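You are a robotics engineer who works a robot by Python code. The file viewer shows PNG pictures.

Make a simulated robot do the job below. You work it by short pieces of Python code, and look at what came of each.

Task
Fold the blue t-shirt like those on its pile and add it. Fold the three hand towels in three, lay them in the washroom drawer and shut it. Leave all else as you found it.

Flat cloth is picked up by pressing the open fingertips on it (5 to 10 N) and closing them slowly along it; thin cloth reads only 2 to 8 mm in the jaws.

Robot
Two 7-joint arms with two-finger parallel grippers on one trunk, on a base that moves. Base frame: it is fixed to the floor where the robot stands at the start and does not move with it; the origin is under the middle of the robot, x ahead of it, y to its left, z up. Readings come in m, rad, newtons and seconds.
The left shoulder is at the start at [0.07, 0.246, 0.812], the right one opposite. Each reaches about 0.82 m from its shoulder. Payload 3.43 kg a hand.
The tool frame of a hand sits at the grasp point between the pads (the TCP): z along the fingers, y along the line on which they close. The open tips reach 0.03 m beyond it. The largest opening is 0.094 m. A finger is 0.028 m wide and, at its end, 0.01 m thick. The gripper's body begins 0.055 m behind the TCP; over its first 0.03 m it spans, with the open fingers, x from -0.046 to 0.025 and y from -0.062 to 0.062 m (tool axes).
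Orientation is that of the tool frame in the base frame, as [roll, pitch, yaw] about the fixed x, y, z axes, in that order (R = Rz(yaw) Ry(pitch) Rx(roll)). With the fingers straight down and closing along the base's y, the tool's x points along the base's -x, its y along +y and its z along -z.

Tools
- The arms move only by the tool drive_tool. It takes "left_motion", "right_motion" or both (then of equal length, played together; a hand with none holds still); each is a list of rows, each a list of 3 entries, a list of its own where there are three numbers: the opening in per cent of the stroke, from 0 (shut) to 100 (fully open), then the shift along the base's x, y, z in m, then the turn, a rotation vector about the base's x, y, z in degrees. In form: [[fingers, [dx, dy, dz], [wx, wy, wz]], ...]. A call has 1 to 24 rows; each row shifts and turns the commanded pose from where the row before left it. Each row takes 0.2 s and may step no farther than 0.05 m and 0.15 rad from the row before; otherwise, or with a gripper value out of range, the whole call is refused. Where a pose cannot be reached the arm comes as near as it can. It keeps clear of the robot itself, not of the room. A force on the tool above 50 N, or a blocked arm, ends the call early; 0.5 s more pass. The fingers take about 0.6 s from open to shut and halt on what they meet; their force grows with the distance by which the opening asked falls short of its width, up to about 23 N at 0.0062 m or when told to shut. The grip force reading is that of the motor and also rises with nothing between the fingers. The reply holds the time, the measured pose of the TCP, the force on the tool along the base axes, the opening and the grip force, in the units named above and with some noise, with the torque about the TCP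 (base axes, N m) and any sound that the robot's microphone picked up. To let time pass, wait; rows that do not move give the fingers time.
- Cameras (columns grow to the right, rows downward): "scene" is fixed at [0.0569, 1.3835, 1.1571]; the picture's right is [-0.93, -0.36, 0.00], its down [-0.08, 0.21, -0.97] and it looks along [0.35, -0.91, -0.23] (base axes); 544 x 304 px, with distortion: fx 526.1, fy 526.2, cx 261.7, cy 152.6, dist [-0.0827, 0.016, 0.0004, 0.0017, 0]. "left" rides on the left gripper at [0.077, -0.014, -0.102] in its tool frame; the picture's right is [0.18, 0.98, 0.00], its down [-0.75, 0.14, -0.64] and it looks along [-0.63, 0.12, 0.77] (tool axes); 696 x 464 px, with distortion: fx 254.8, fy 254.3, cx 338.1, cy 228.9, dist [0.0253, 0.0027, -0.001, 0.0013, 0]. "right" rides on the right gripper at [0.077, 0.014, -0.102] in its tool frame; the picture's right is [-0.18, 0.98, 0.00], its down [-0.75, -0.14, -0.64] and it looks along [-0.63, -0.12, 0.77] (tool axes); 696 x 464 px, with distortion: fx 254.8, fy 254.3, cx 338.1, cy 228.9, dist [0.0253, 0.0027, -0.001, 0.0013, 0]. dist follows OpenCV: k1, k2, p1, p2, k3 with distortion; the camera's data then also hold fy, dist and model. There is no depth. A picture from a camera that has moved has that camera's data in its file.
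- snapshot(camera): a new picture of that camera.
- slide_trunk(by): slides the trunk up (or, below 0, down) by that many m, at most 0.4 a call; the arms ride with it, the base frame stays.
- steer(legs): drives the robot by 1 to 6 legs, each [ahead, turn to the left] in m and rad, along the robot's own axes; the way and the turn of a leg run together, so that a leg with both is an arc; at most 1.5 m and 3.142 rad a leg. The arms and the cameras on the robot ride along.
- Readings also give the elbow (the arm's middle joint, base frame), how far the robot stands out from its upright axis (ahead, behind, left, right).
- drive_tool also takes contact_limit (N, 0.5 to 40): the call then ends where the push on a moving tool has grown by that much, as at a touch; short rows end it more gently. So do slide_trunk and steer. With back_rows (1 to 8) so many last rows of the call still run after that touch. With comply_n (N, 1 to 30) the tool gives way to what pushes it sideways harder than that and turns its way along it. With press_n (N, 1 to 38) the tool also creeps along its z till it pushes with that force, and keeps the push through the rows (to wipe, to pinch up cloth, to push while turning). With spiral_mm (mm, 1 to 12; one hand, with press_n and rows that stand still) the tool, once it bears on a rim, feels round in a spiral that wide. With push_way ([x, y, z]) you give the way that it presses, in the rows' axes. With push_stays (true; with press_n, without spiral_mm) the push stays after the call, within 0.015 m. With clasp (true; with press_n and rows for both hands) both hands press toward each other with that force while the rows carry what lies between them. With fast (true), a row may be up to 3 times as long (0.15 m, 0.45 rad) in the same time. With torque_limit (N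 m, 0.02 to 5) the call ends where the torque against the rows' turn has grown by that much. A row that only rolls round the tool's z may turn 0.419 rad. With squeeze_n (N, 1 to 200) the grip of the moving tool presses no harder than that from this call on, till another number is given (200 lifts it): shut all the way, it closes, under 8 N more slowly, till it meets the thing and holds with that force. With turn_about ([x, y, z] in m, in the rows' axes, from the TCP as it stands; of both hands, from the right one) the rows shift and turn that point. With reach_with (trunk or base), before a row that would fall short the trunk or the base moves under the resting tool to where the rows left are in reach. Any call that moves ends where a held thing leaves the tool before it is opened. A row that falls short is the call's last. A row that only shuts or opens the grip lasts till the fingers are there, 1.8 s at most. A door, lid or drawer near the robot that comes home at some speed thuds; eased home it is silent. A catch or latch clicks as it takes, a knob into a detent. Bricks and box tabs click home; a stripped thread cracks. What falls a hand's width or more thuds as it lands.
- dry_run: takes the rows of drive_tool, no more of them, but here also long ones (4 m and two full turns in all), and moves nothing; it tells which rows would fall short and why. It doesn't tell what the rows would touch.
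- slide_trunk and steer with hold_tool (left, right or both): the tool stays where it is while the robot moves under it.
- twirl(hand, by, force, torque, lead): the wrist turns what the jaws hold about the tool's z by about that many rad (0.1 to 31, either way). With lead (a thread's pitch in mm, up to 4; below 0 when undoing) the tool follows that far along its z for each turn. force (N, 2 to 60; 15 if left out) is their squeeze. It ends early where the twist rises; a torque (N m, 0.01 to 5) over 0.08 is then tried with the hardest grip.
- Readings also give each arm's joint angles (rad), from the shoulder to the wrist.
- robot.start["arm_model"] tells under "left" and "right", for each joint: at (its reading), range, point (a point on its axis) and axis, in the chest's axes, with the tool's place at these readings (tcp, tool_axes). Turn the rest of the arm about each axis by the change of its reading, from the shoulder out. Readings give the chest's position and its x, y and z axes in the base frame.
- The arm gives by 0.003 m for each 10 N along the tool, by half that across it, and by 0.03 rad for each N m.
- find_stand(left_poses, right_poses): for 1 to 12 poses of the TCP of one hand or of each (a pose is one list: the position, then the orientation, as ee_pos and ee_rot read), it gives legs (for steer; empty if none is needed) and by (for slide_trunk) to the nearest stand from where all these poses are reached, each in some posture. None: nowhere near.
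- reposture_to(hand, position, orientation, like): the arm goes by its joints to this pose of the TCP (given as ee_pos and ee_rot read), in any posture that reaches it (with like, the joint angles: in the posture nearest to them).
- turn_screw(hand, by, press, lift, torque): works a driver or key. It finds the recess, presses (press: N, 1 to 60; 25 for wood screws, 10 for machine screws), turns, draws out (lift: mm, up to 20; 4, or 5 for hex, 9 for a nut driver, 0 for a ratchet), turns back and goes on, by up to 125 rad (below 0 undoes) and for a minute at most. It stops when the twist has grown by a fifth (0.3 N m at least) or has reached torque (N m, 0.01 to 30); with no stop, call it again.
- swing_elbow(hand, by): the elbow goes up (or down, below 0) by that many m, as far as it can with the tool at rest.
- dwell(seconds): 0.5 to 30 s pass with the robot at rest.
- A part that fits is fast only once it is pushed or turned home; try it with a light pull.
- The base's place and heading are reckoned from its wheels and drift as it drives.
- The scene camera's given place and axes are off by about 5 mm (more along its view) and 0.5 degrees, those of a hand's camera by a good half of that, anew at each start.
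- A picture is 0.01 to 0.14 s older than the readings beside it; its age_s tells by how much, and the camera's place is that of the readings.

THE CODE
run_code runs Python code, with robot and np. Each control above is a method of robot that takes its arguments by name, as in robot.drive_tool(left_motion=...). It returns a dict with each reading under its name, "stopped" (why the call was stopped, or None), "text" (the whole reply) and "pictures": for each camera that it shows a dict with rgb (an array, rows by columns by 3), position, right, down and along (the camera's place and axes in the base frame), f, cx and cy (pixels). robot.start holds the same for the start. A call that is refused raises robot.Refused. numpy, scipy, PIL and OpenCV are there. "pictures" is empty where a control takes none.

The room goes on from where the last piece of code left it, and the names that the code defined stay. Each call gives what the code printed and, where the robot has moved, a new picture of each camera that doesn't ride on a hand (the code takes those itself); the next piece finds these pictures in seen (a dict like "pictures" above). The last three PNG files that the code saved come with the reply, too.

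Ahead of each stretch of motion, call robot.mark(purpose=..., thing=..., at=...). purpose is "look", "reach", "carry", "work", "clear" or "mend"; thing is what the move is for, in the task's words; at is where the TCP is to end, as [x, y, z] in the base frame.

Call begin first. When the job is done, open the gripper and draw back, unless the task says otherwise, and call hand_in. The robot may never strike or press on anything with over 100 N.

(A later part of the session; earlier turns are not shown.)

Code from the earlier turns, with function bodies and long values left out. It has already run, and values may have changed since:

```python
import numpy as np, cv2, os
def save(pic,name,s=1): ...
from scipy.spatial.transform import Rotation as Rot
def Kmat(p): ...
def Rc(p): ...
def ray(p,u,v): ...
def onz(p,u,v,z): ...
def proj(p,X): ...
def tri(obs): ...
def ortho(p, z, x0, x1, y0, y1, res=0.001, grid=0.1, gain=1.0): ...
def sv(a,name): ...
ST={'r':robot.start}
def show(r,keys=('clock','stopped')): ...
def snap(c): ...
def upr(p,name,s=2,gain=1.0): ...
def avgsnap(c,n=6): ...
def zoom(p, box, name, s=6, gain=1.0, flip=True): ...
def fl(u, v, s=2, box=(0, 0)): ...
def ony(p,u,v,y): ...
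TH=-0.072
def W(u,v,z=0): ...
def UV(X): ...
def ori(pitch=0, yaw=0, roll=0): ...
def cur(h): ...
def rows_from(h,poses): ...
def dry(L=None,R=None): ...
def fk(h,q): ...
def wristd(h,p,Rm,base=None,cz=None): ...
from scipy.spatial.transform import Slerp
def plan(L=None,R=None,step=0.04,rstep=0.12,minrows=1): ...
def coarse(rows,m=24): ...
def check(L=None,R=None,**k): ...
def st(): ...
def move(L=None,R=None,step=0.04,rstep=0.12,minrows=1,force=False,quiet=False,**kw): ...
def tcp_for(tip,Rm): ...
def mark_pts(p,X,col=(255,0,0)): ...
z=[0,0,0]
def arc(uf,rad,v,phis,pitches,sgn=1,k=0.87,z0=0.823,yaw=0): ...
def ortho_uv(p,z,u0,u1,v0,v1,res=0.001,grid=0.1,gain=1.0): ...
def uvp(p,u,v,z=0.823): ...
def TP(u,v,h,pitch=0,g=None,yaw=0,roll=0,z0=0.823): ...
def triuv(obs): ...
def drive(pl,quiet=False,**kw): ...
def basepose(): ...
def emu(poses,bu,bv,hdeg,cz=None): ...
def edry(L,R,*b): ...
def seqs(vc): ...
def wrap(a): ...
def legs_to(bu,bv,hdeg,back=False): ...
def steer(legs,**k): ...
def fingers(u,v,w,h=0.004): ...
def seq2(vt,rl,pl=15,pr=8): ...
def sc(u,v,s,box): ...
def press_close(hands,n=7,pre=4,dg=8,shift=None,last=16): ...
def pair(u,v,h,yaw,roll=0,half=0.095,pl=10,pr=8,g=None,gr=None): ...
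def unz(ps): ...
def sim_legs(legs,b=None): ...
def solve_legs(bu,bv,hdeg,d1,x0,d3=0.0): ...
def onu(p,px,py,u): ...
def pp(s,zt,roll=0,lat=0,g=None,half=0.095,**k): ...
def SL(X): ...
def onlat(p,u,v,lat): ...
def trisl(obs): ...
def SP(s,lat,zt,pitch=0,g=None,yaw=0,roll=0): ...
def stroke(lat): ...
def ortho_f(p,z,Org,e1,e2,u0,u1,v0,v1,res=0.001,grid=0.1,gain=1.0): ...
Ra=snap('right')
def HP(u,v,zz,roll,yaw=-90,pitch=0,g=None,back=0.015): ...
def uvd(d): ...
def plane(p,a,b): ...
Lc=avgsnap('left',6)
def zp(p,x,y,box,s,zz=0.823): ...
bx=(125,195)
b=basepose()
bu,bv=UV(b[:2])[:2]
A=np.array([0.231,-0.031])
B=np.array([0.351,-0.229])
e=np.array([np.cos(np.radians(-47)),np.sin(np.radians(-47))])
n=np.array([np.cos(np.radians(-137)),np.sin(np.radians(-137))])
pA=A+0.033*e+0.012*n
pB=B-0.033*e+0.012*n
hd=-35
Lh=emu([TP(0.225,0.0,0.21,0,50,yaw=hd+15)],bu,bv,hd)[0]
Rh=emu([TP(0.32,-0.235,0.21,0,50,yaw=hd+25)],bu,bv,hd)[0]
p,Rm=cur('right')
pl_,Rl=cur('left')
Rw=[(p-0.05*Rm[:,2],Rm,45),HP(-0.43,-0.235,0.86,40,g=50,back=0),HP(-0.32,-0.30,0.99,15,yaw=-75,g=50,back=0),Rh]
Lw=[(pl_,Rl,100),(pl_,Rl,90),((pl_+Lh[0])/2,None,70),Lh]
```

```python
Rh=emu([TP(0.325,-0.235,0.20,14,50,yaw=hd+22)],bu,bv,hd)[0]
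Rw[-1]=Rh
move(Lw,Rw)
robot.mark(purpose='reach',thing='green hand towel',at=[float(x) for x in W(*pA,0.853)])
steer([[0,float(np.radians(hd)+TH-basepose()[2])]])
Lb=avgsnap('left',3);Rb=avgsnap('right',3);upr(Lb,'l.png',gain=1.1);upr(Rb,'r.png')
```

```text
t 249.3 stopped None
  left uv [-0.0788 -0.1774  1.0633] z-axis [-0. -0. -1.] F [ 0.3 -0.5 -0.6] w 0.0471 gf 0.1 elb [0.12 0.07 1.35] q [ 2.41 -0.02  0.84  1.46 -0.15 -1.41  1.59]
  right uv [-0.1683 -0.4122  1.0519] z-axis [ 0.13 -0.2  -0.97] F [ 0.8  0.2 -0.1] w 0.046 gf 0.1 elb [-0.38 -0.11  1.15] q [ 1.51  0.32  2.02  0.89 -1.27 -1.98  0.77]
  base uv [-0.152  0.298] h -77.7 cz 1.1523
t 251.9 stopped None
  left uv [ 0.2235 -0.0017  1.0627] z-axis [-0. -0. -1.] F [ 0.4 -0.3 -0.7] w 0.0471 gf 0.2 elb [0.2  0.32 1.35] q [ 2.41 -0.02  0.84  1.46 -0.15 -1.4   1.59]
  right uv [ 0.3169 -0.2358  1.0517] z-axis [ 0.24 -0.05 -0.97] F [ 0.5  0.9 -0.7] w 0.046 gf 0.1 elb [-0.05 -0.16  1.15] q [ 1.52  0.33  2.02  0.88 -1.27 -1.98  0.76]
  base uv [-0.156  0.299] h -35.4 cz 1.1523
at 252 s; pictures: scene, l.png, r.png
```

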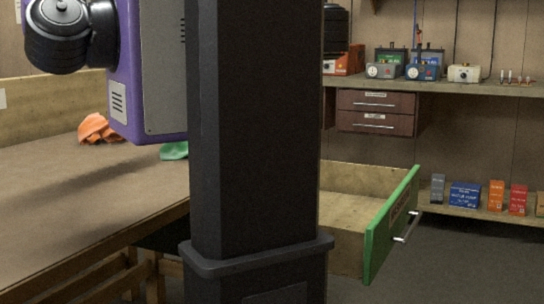

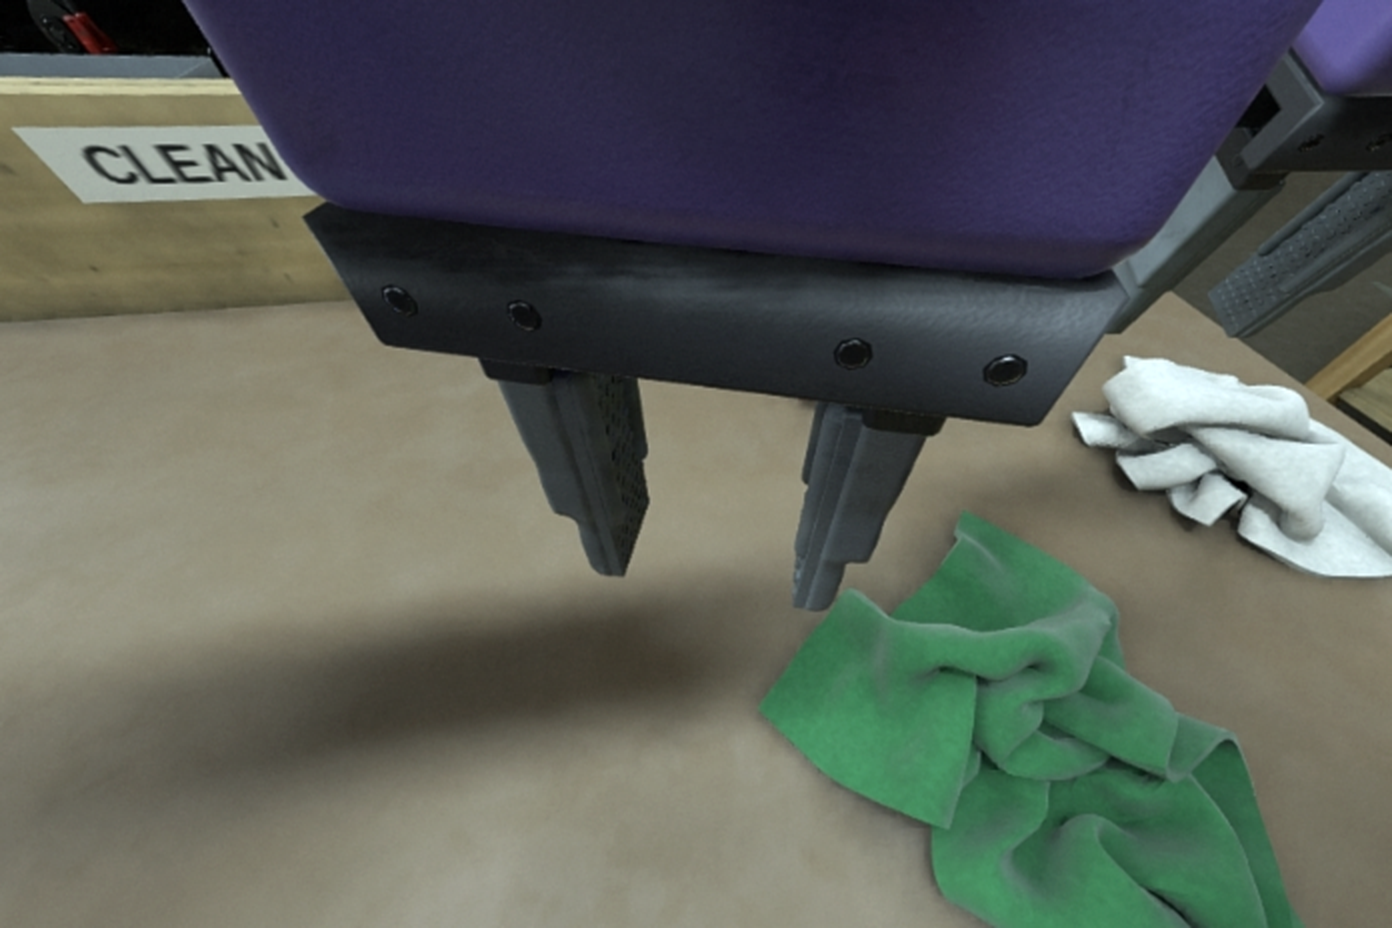

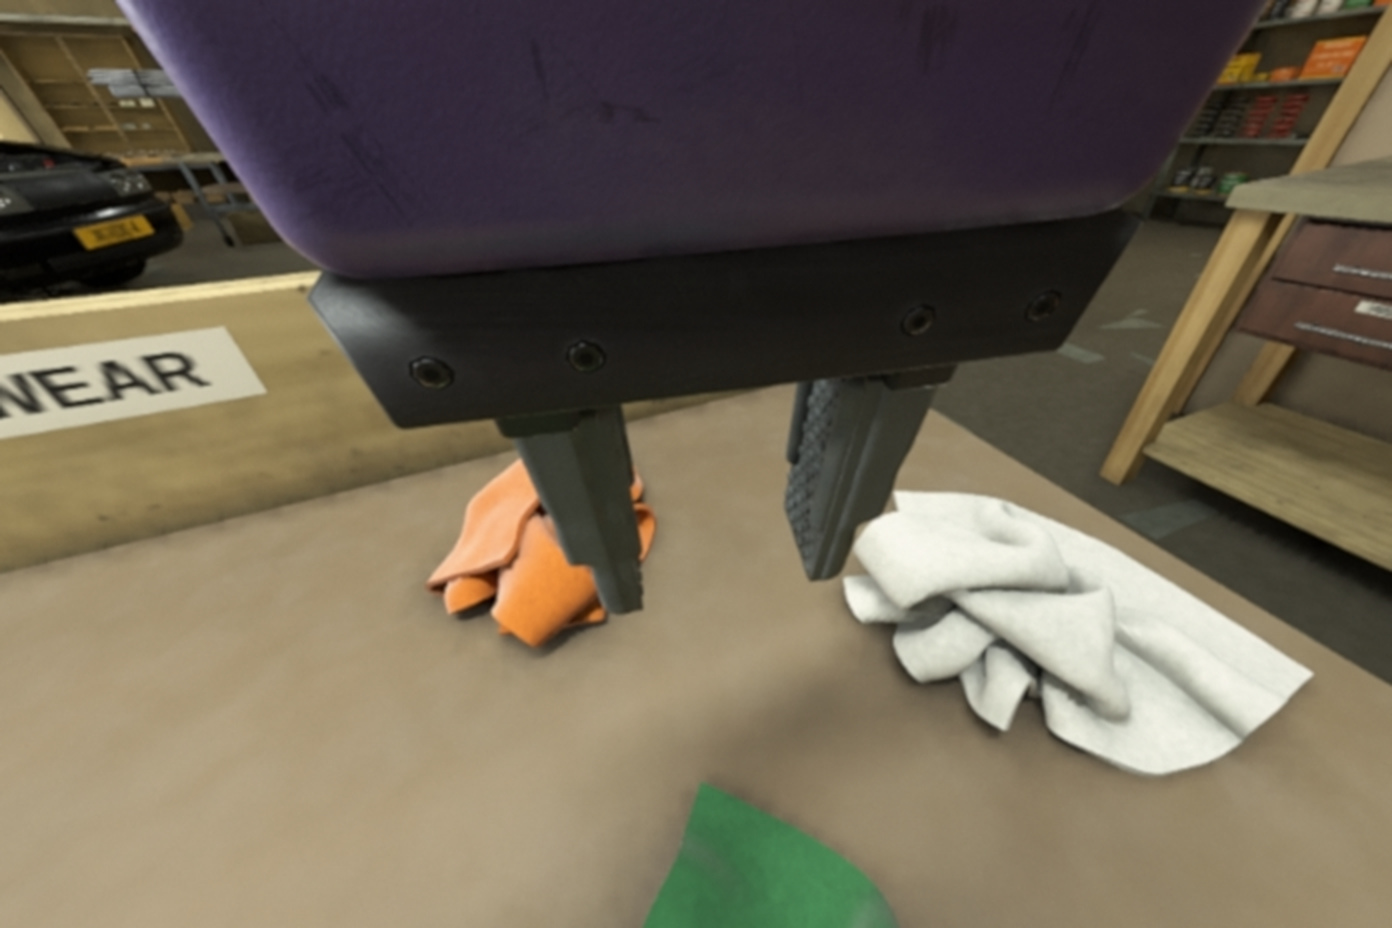

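```python
print('B',triuv([(Lb,*fl(964,512)),(Rb,*fl(701,782))]))
print('A',triuv([(Lb,*fl(760,708)),(Lc,*fl(95,985,6,(125,195)))]))
for nm,pt in [('A',(760,708)),('A->B',(810,640)),('A->B',(848,590)),('A->D',(815,765)),('tuck',(890,615)),('B->A',(930,580)),('B->A',(955,540)),('B',(964,512)),('B->C',(1030,545))]: print(nm,uvp(Lb,*pt,0.821))
for nm,pt in [('B',(701,782)),('B->A',(686,845)),('B->A',(645,925)),('B->C',(790,825)),('W1',(893,491)),('W1b',(980,494)),('W1c',(1100,540)),('W2',(1312,675)),('W2b',(1240,745)),('W2c',(1160,774)),('W2d',(1050,735))]: print(nm,uvp(Rb,*pt,0.821))
print('W1',triuv([(Lb,*fl(1125,356)),(Rb,*fl(893,491))]),'W2',triuv([(Ra,*fl(235,353)),(Rb,*fl(1312,675))]))
zoom(Lb,(365,240,600,420),'l.png',s=5,gain=1.6)
zoom(Rb,(410,230,670,400),'r.png',s=5,gain=1.0)
zoom(Rb,(200,215,345,335),'o.png',s=8,gain=1.0)
```

```text
B (array([ 0.3482, -0.2295,  0.8225]), [0.0001, 0.0001])
A (array([ 0.2285, -0.0318,  0.8259]), [0.0003, 0.0003])
A [ 0.23  -0.033]
A->B [ 0.266 -0.076]
A->B [ 0.298 -0.114]
A->D [ 0.194 -0.058]
tuck [ 0.275 -0.137]
B->A [ 0.296 -0.177]
B->A [ 0.325 -0.211]
B [ 0.349 -0.231]
B->C [ 0.312 -0.266]
B [ 0.349 -0.23 ]
B->A [ 0.325 -0.212]
B->A [ 0.305 -0.184]
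B->C [ 0.311 -0.264]
W1 [ 0.507 -0.489]
W1b [ 0.469 -0.556]
W1c [ 0.384 -0.594]
W2 [ 0.255 -0.595]
W2b [ 0.247 -0.511]
W2c [ 0.253 -0.457]
W2d [ 0.29  -0.423]
W1 (array([ 0.5041, -0.485 ,  0.8257]), [0.0011, 0.0011]) W2 (array([ 0.2555, -0.595 ,  0.8226]), [0.0016, 0.0016])
at 252 s; pictures: l.png, r.png, o.png
```

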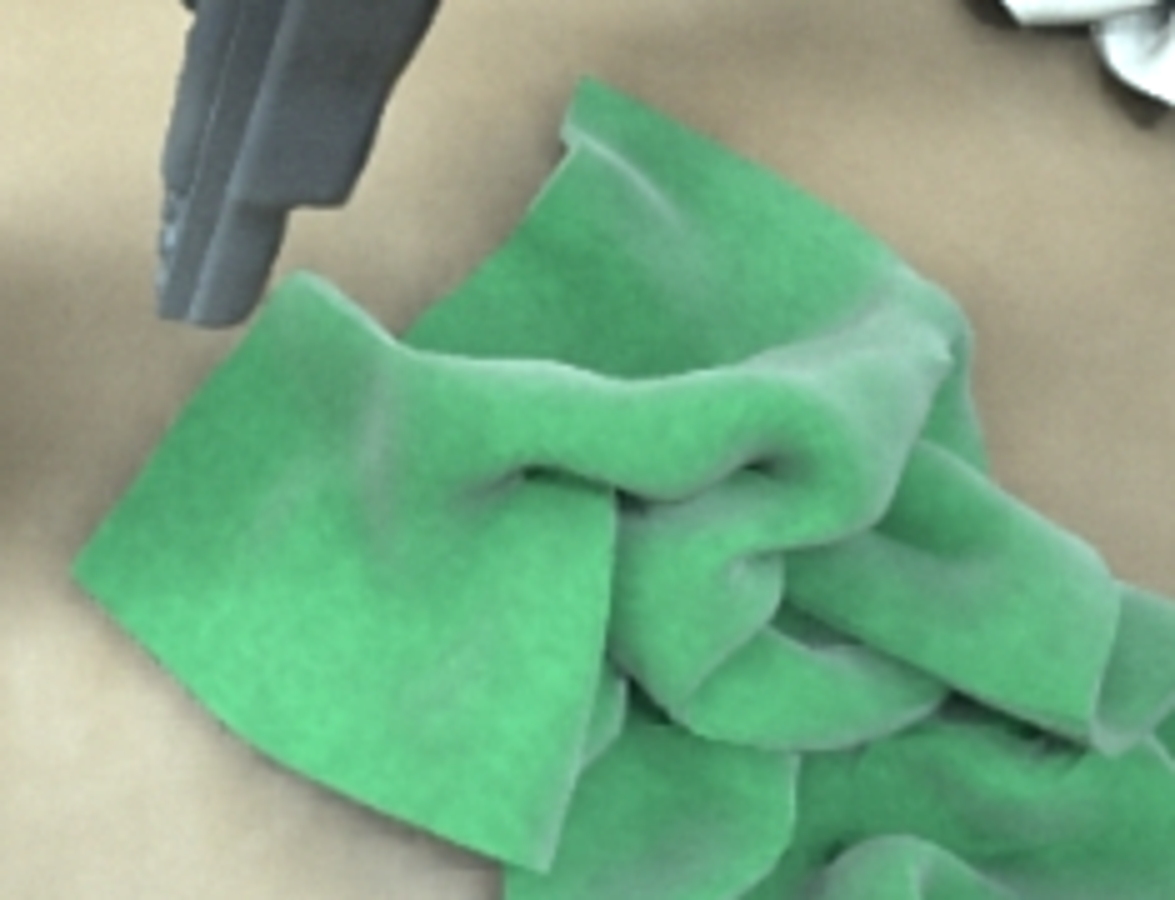

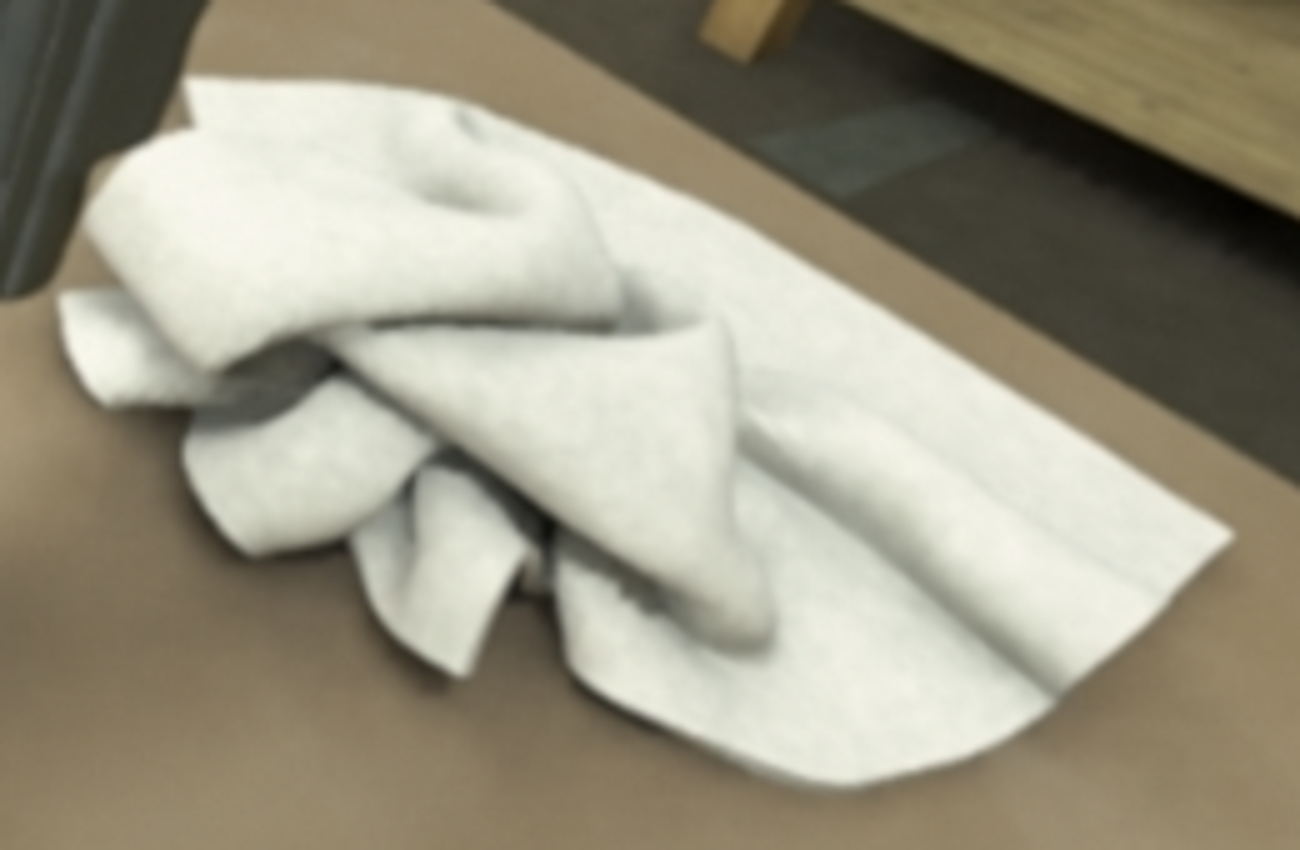

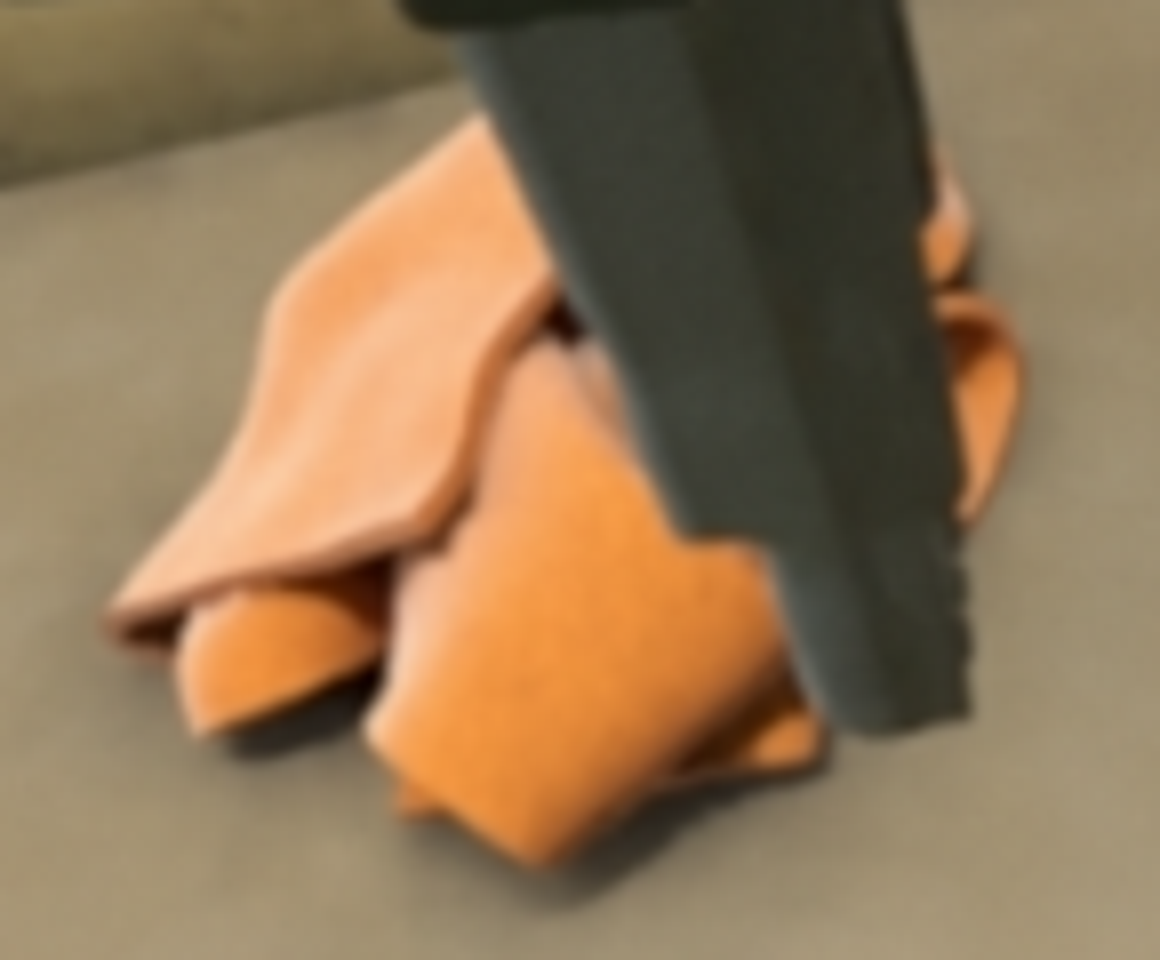

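```python
def dirv(a): return np.array([np.cos(np.radians(a)),np.sin(np.radians(a))])
A=np.array([0.229,-0.032]);B=np.array([0.349,-0.230])
pA=A+0.035*dirv(-49)+0.014*dirv(-139);pB=B+0.035*dirv(136)+0.014*dirv(-134)
Lw=[TP(*(pA+[-0.005,0.02]),0.07,0,45,yaw=34),TP(*pA,0.010,0,45,yaw=41)]
Rw=[TP(*(pB+[0.0,-0.008]),0.07,5,45,yaw=36),TP(*pB,0.012,3,45,yaw=45)]
move(Lw,Rw,step=[0.04,0.025])
Lb=snap('left');Rb=snap('right');upr(Lb,'l.png',gain=1.3);upr(Rb,'r.png',gain=1.1)
```

```text
t 254.7 stopped None
  left uv [ 0.2405 -0.0675  0.8631] z-axis [-0. -0. -1.] F [ 0.2  0.  -0.5] w 0.0441 gf 0.1 elb [0.2  0.22 1.22] q [ 1.9  -0.31  0.63  1.04 -0.29 -1.15  2.51]
  right uv [ 0.312  -0.2167  0.8648] z-axis [ 0.04  0.04 -1.  ] F [ 0.6 -0.1  0.1] w 0.0429 gf 0.0 elb [-0.01 -0.11  1.09] q [ 1.31  0.1   1.98  0.48 -1.42 -1.79 -0.51]
  base uv [-0.156  0.299] h -35.5 cz 1.1519
at 255 s; pictures: scene, l.png, r.png
```

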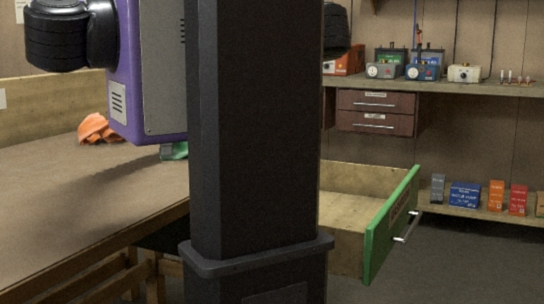

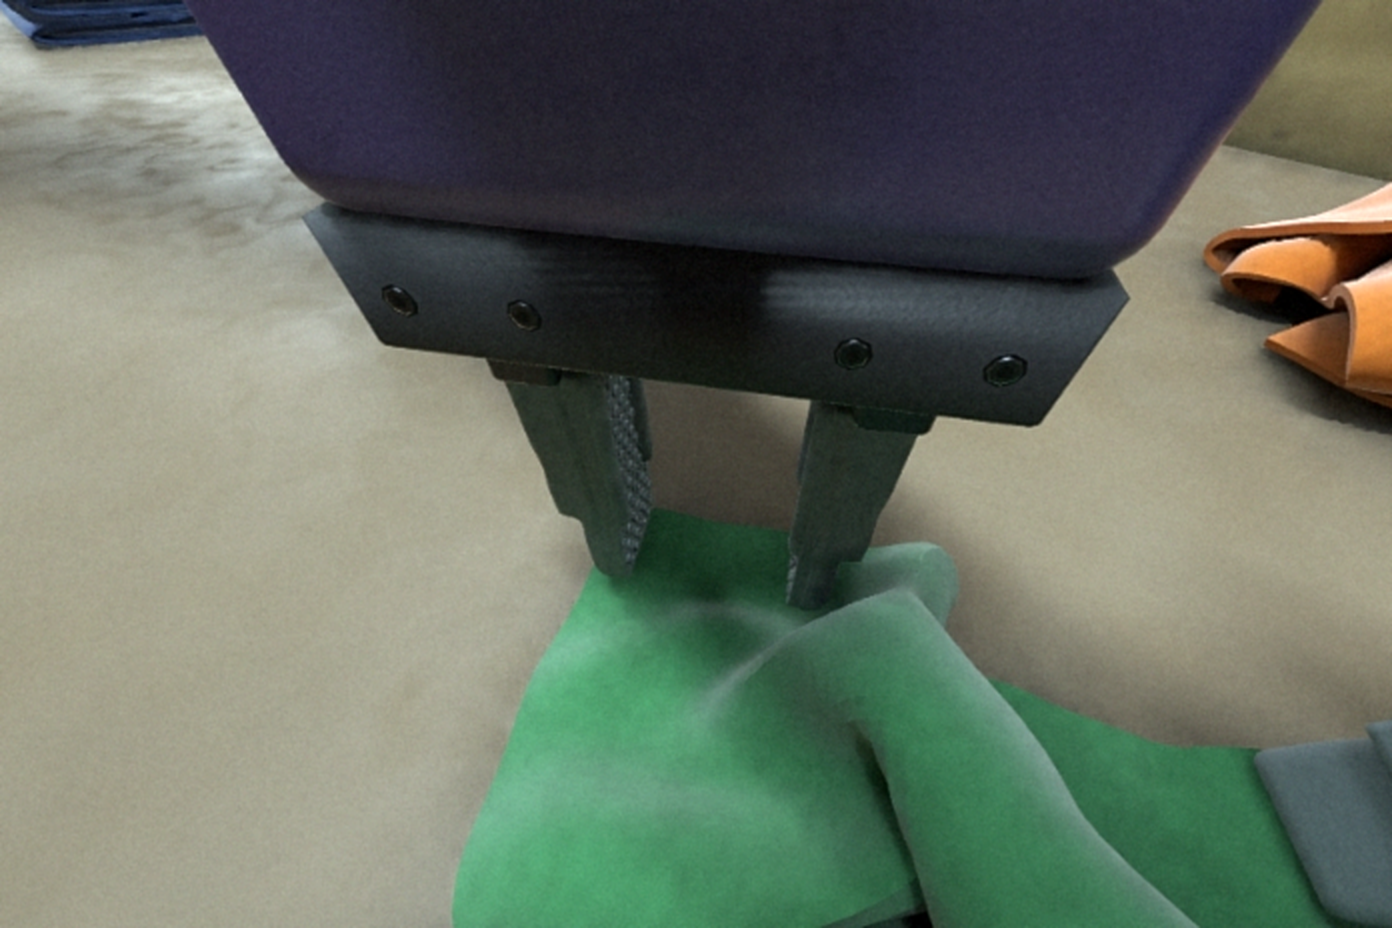

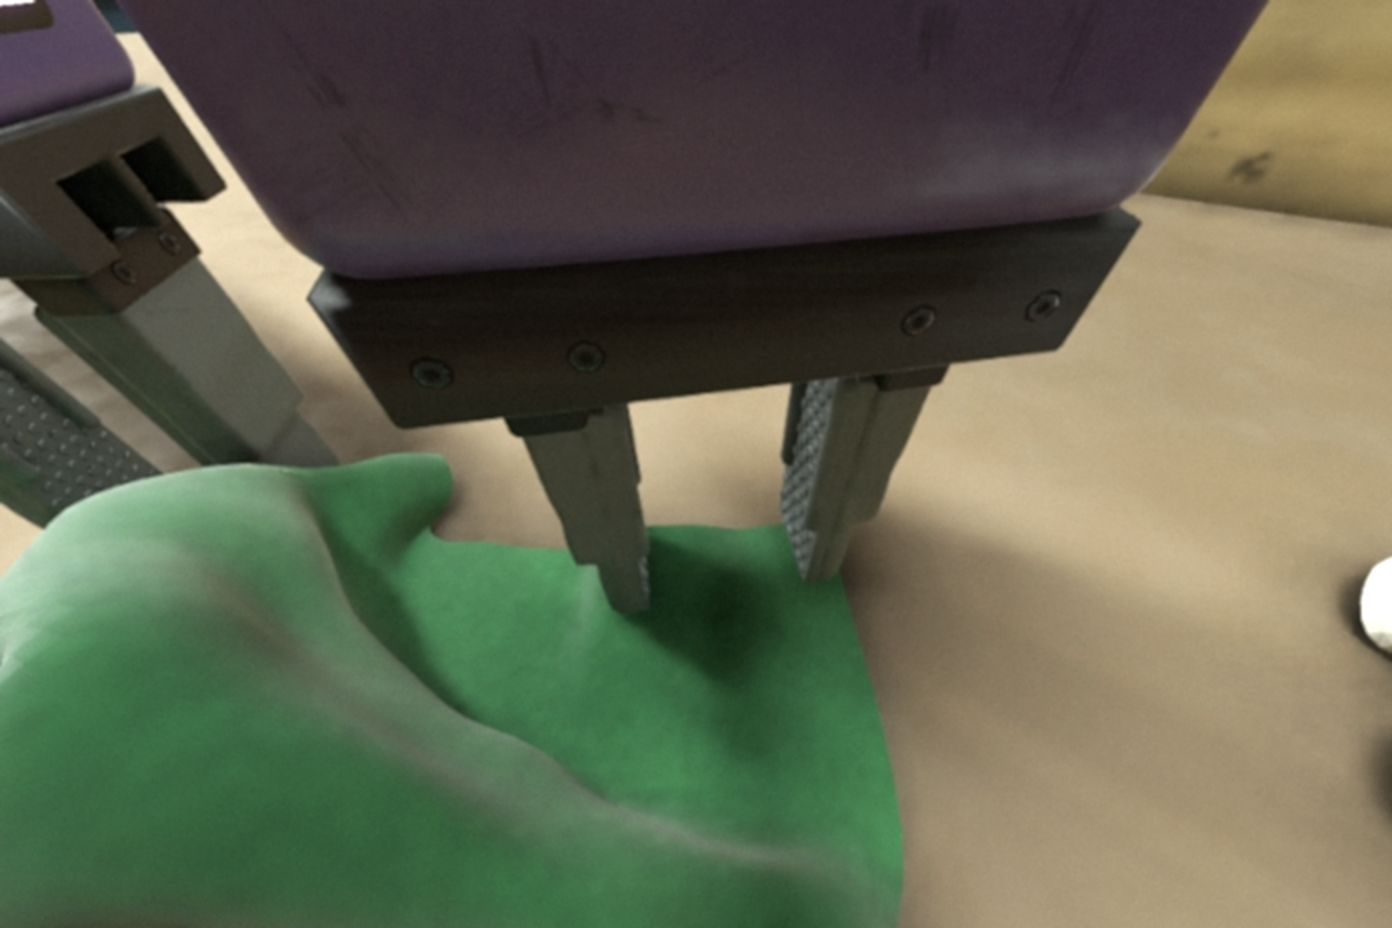

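```python
def loc(X): d=X[:2]-A;return round(float(d@dirv(-49)),3),round(float(d@dirv(-139)),3)
print('fold tip',loc(triuv([(Lb,*fl(935,545)),(Rb,*fl(430,455))])[0]),triuv([(Lb,*fl(935,545)),(Rb,*fl(430,455))]))
print('emerge',loc(uvp(Lb,995,680)),loc(uvp(Rb,432,533)),loc(uvp(Rb,560,548)))
zoom(Rb,(60,180,300,330),'r.png',s=5,gain=1.4);zoom(Lb,(280,220,560,400),'l.png',s=5,gain=1.8)
```

```text
fold tip (0.099, 0.002) (array([ 0.2921, -0.1077,  0.8321]), [0.0005, 0.0005])
emerge (0.114, 0.035) (0.103, 0.031) (0.145, 0.042)
at 255 s; pictures: r.png, l.png
```

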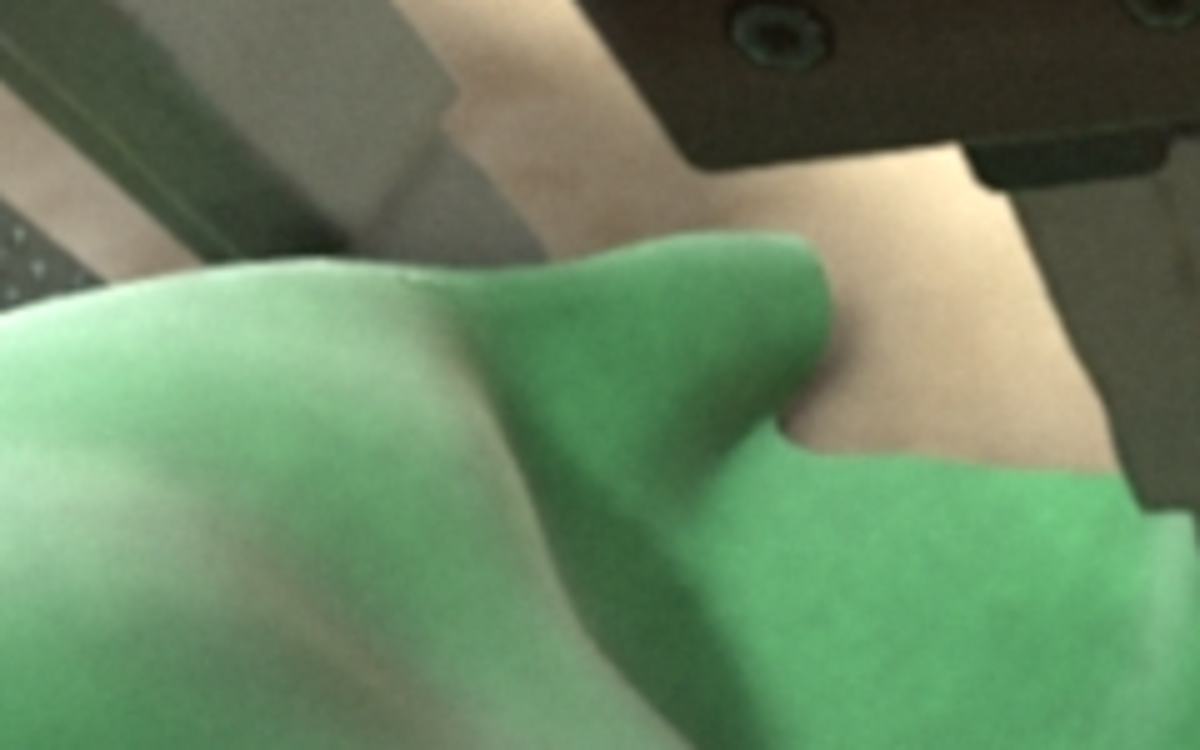

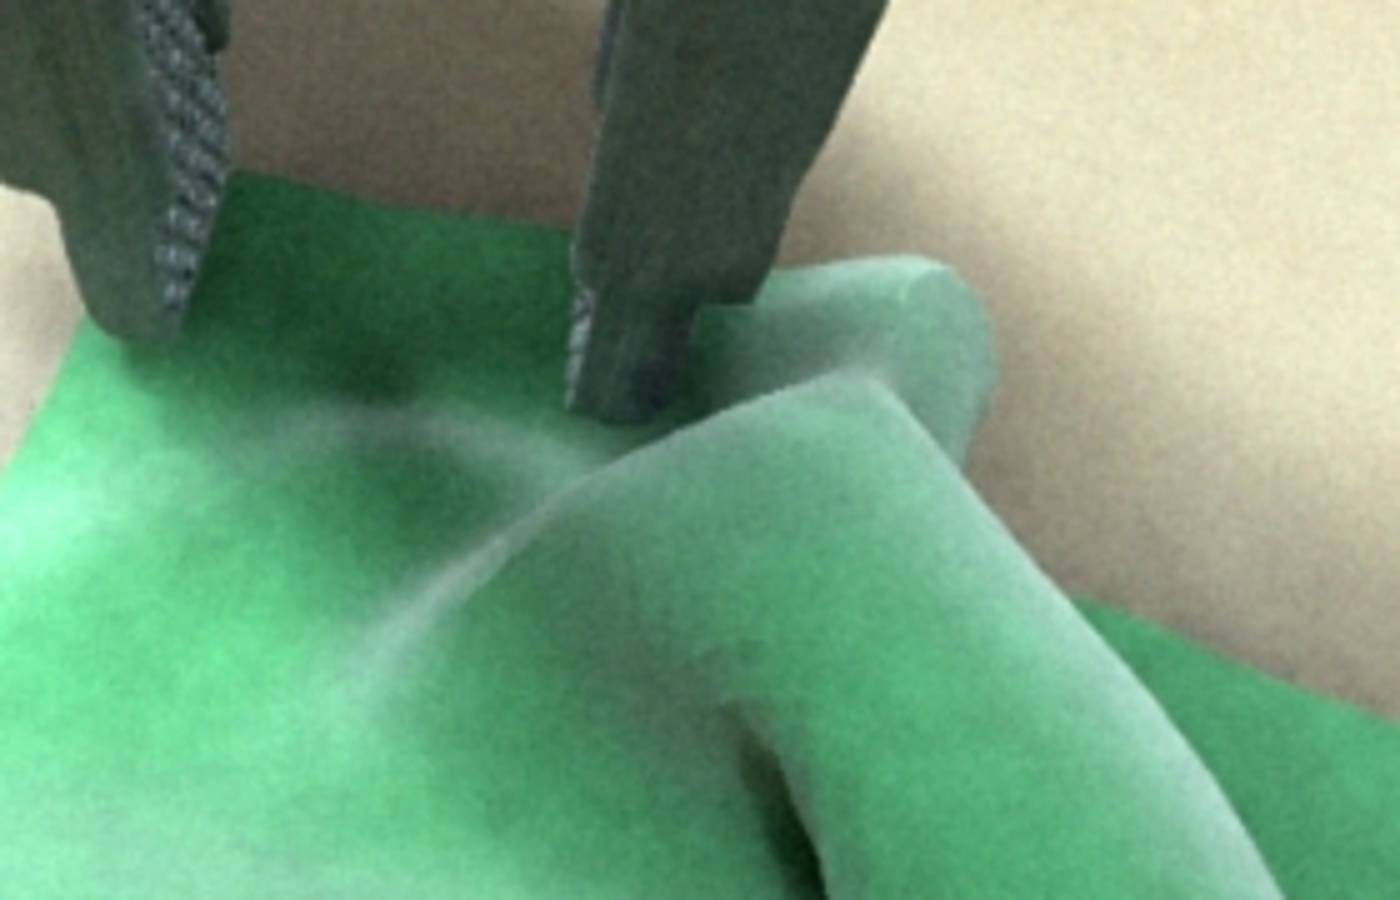

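```python
press_close(['left','right'],n=7)
robot.mark(purpose='work',thing='green hand towel',at=[float(x) for x in W(0.33,0.08,1.36)])
def pairp(cu,cv,h,half,ang,pitch,g=0,dyaw=0,z0=0.823):
    d=dirv(ang+90)
    return TP(cu+half*d[0],cv+half*d[1],h,pitch,g,yaw=ang+dyaw,z0=z0),TP(cu-half*d[0],cv-half*d[1],h,pitch,g,yaw=ang-dyaw,z0=z0)
def PW(lst):
    P=[pairp(*a) for a in lst];return [p[0] for p in P],[p[1] for p in P]
Lw,Rw=PW([(0.275,-0.135,0.05,0.088,22,5),(0.28,-0.10,0.16,0.095,0,18)])
Lw[0]=TP(0.24,-0.06,0.05,3,0,yaw=32);Rw[0]=TP(0.308,-0.217,0.05,6,0,yaw=34)
print(check(Lw,Rw))
move(Lw,Rw,step=0.03)
Lb=snap('left');Rb=snap('right');upr(Lb,'l.png',gain=1.3);upr(Rb,'r.png',gain=1.1)
```

```text
pressed [('left', 0.8538, [0.6, -0.6, 6.1]), ('right', 0.8542, [1.4, -1.3, 5.4])]
t 264.1 stopped None
  left uv [ 0.2406 -0.0672  0.8538] z-axis [ 0.  0. -1.] F [ 0.5 -0.6  6.8] w 0.0065 gf 8.0 elb [0.2  0.22 1.21] q [ 1.88 -0.33  0.61  1.02 -0.28 -1.14  2.51]
  right uv [ 0.312  -0.2162  0.8538] z-axis [ 0.04  0.04 -1.  ] F [-0.3  0.8  7.6] w 0.0065 gf 6.2 elb [-0.   -0.1   1.09] q [ 1.31  0.08  1.96  0.42 -1.42 -1.74 -0.55]
  base uv [-0.156  0.299] h -35.5 cz 1.152
every row is in reach
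t 266.0 stopped None
  left uv [ 0.2708 -0.0065  1.0094] z-axis [ 0.31 -0.01 -0.95] F [-0.2 -5.9 -1.2] w 0.0046 gf 22.8 elb [0.19 0.29 1.34] q [ 2.37 -0.12  0.75  1.51 -0.53 -1.23  2.06]
  right uv [ 0.2717 -0.1927  1.008 ] z-axis [ 0.31  0.01 -0.95] F [ 0.5  6.  -0.8] w 0.0042 gf 23.0 elb [-0.11 -0.2   1.11] q [ 1.35  0.59  2.    1.39 -1.26 -1.85  0.69]
  base uv [-0.156  0.299] h -35.5 cz 1.1518
at 266 s; pictures: scene, l.png, r.png
```

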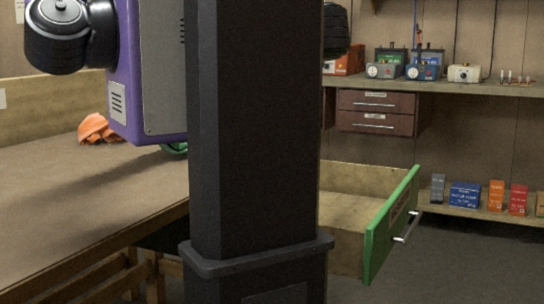

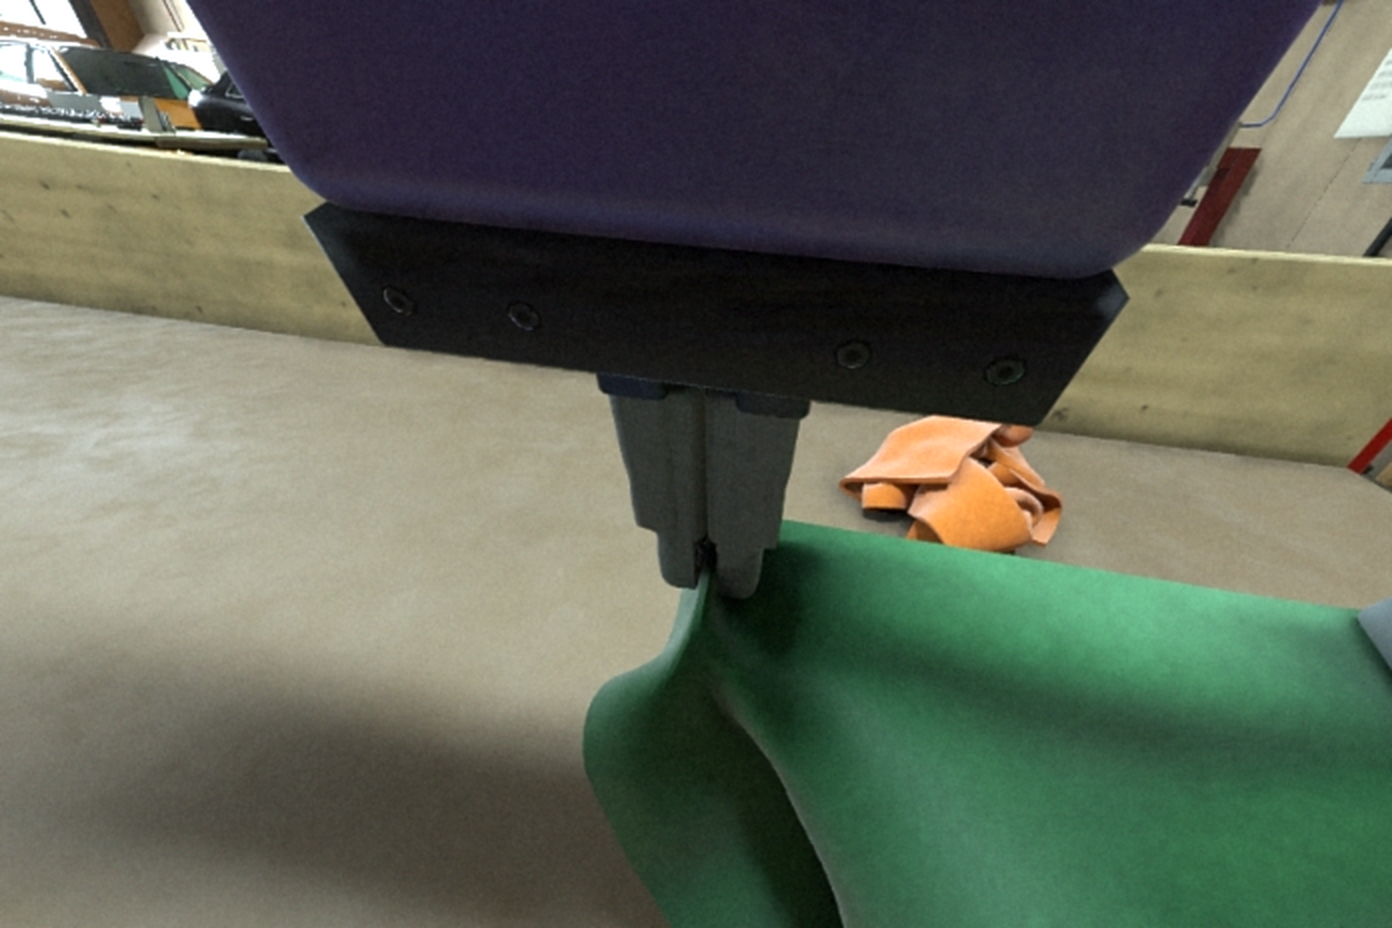

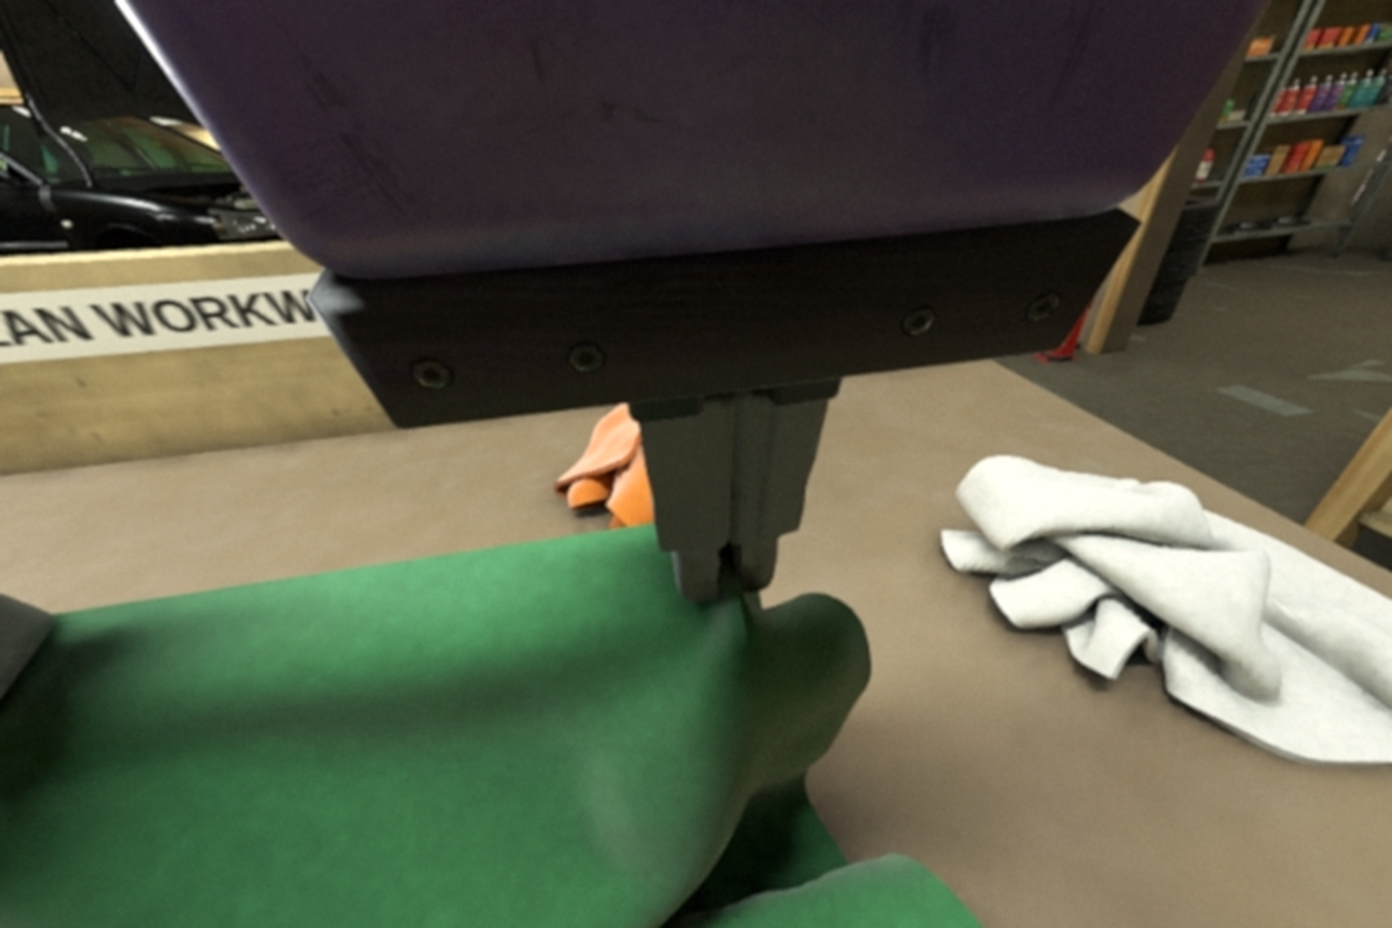

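```python
b=basepose();bu,bv=UV(b[:2])[:2];hd=np.degrees(b[2]-TH)
def locp(x,y=0):
    b=basepose();p=UV(b[:2])[:2];h=np.degrees(b[2]-TH);return p+x*dirv(h)+y*dirv(h+90)
c=locp(0.65)
Lw,Rw=PW([(0.295,-0.095,0.23,0.0895,-10,32),(c[0],c[1],0.46,0.089,hd,62)])
print(check(Lw,Rw))
move(Lw,Rw,step=0.04)
r=robot.slide_trunk(by=0.085);ST['r']=r;st()
Lb=snap('left');Rb=snap('right');upr(Lb,'l.png',gain=1.3);upr(Rb,'r.png',gain=1.1)
```

```text
every row is in reach
t 269.7 stopped None
  left uv [0.4068 0.0139 1.2952] z-axis [ 0.73 -0.5  -0.47] F [ 0.1 -1.5 -3.6] w 0.0046 gf 23.0 elb [0.19 0.43 1.41] q [ 2.74  0.28  0.76  1.61 -1.25 -0.93  1.51]
  right uv [ 0.3033 -0.1359  1.2972] z-axis [ 0.72 -0.52 -0.47] F [-0.9  4.  -4.3] w 0.0042 gf 22.6 elb [-0.08 -0.18  1.21] q [ 1.74  0.46  2.04  1.6  -1.75 -1.9   1.56]
  base uv [-0.156  0.299] h -35.5 cz 1.1524
t 271.4 stopped None
  left uv [0.4069 0.0124 1.3794] z-axis [ 0.73 -0.5  -0.47] F [ 0.  -1.1 -3.6] w 0.0046 gf 23.5 elb [0.19 0.43 1.49] q [ 2.74  0.28  0.77  1.61 -1.25 -0.93  1.52]
  right uv [ 0.3032 -0.1368  1.3816] z-axis [ 0.72 -0.52 -0.47] F [-1.2  3.7 -4.9] w 0.0042 gf 23.1 elb [-0.08 -0.18  1.3 ] q [ 1.74  0.46  2.04  1.61 -1.75 -1.9   1.56]
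  base uv [-0.156  0.299] h -35.5 cz 1.237
at 271 s; pictures: scene, l.png, r.png
```

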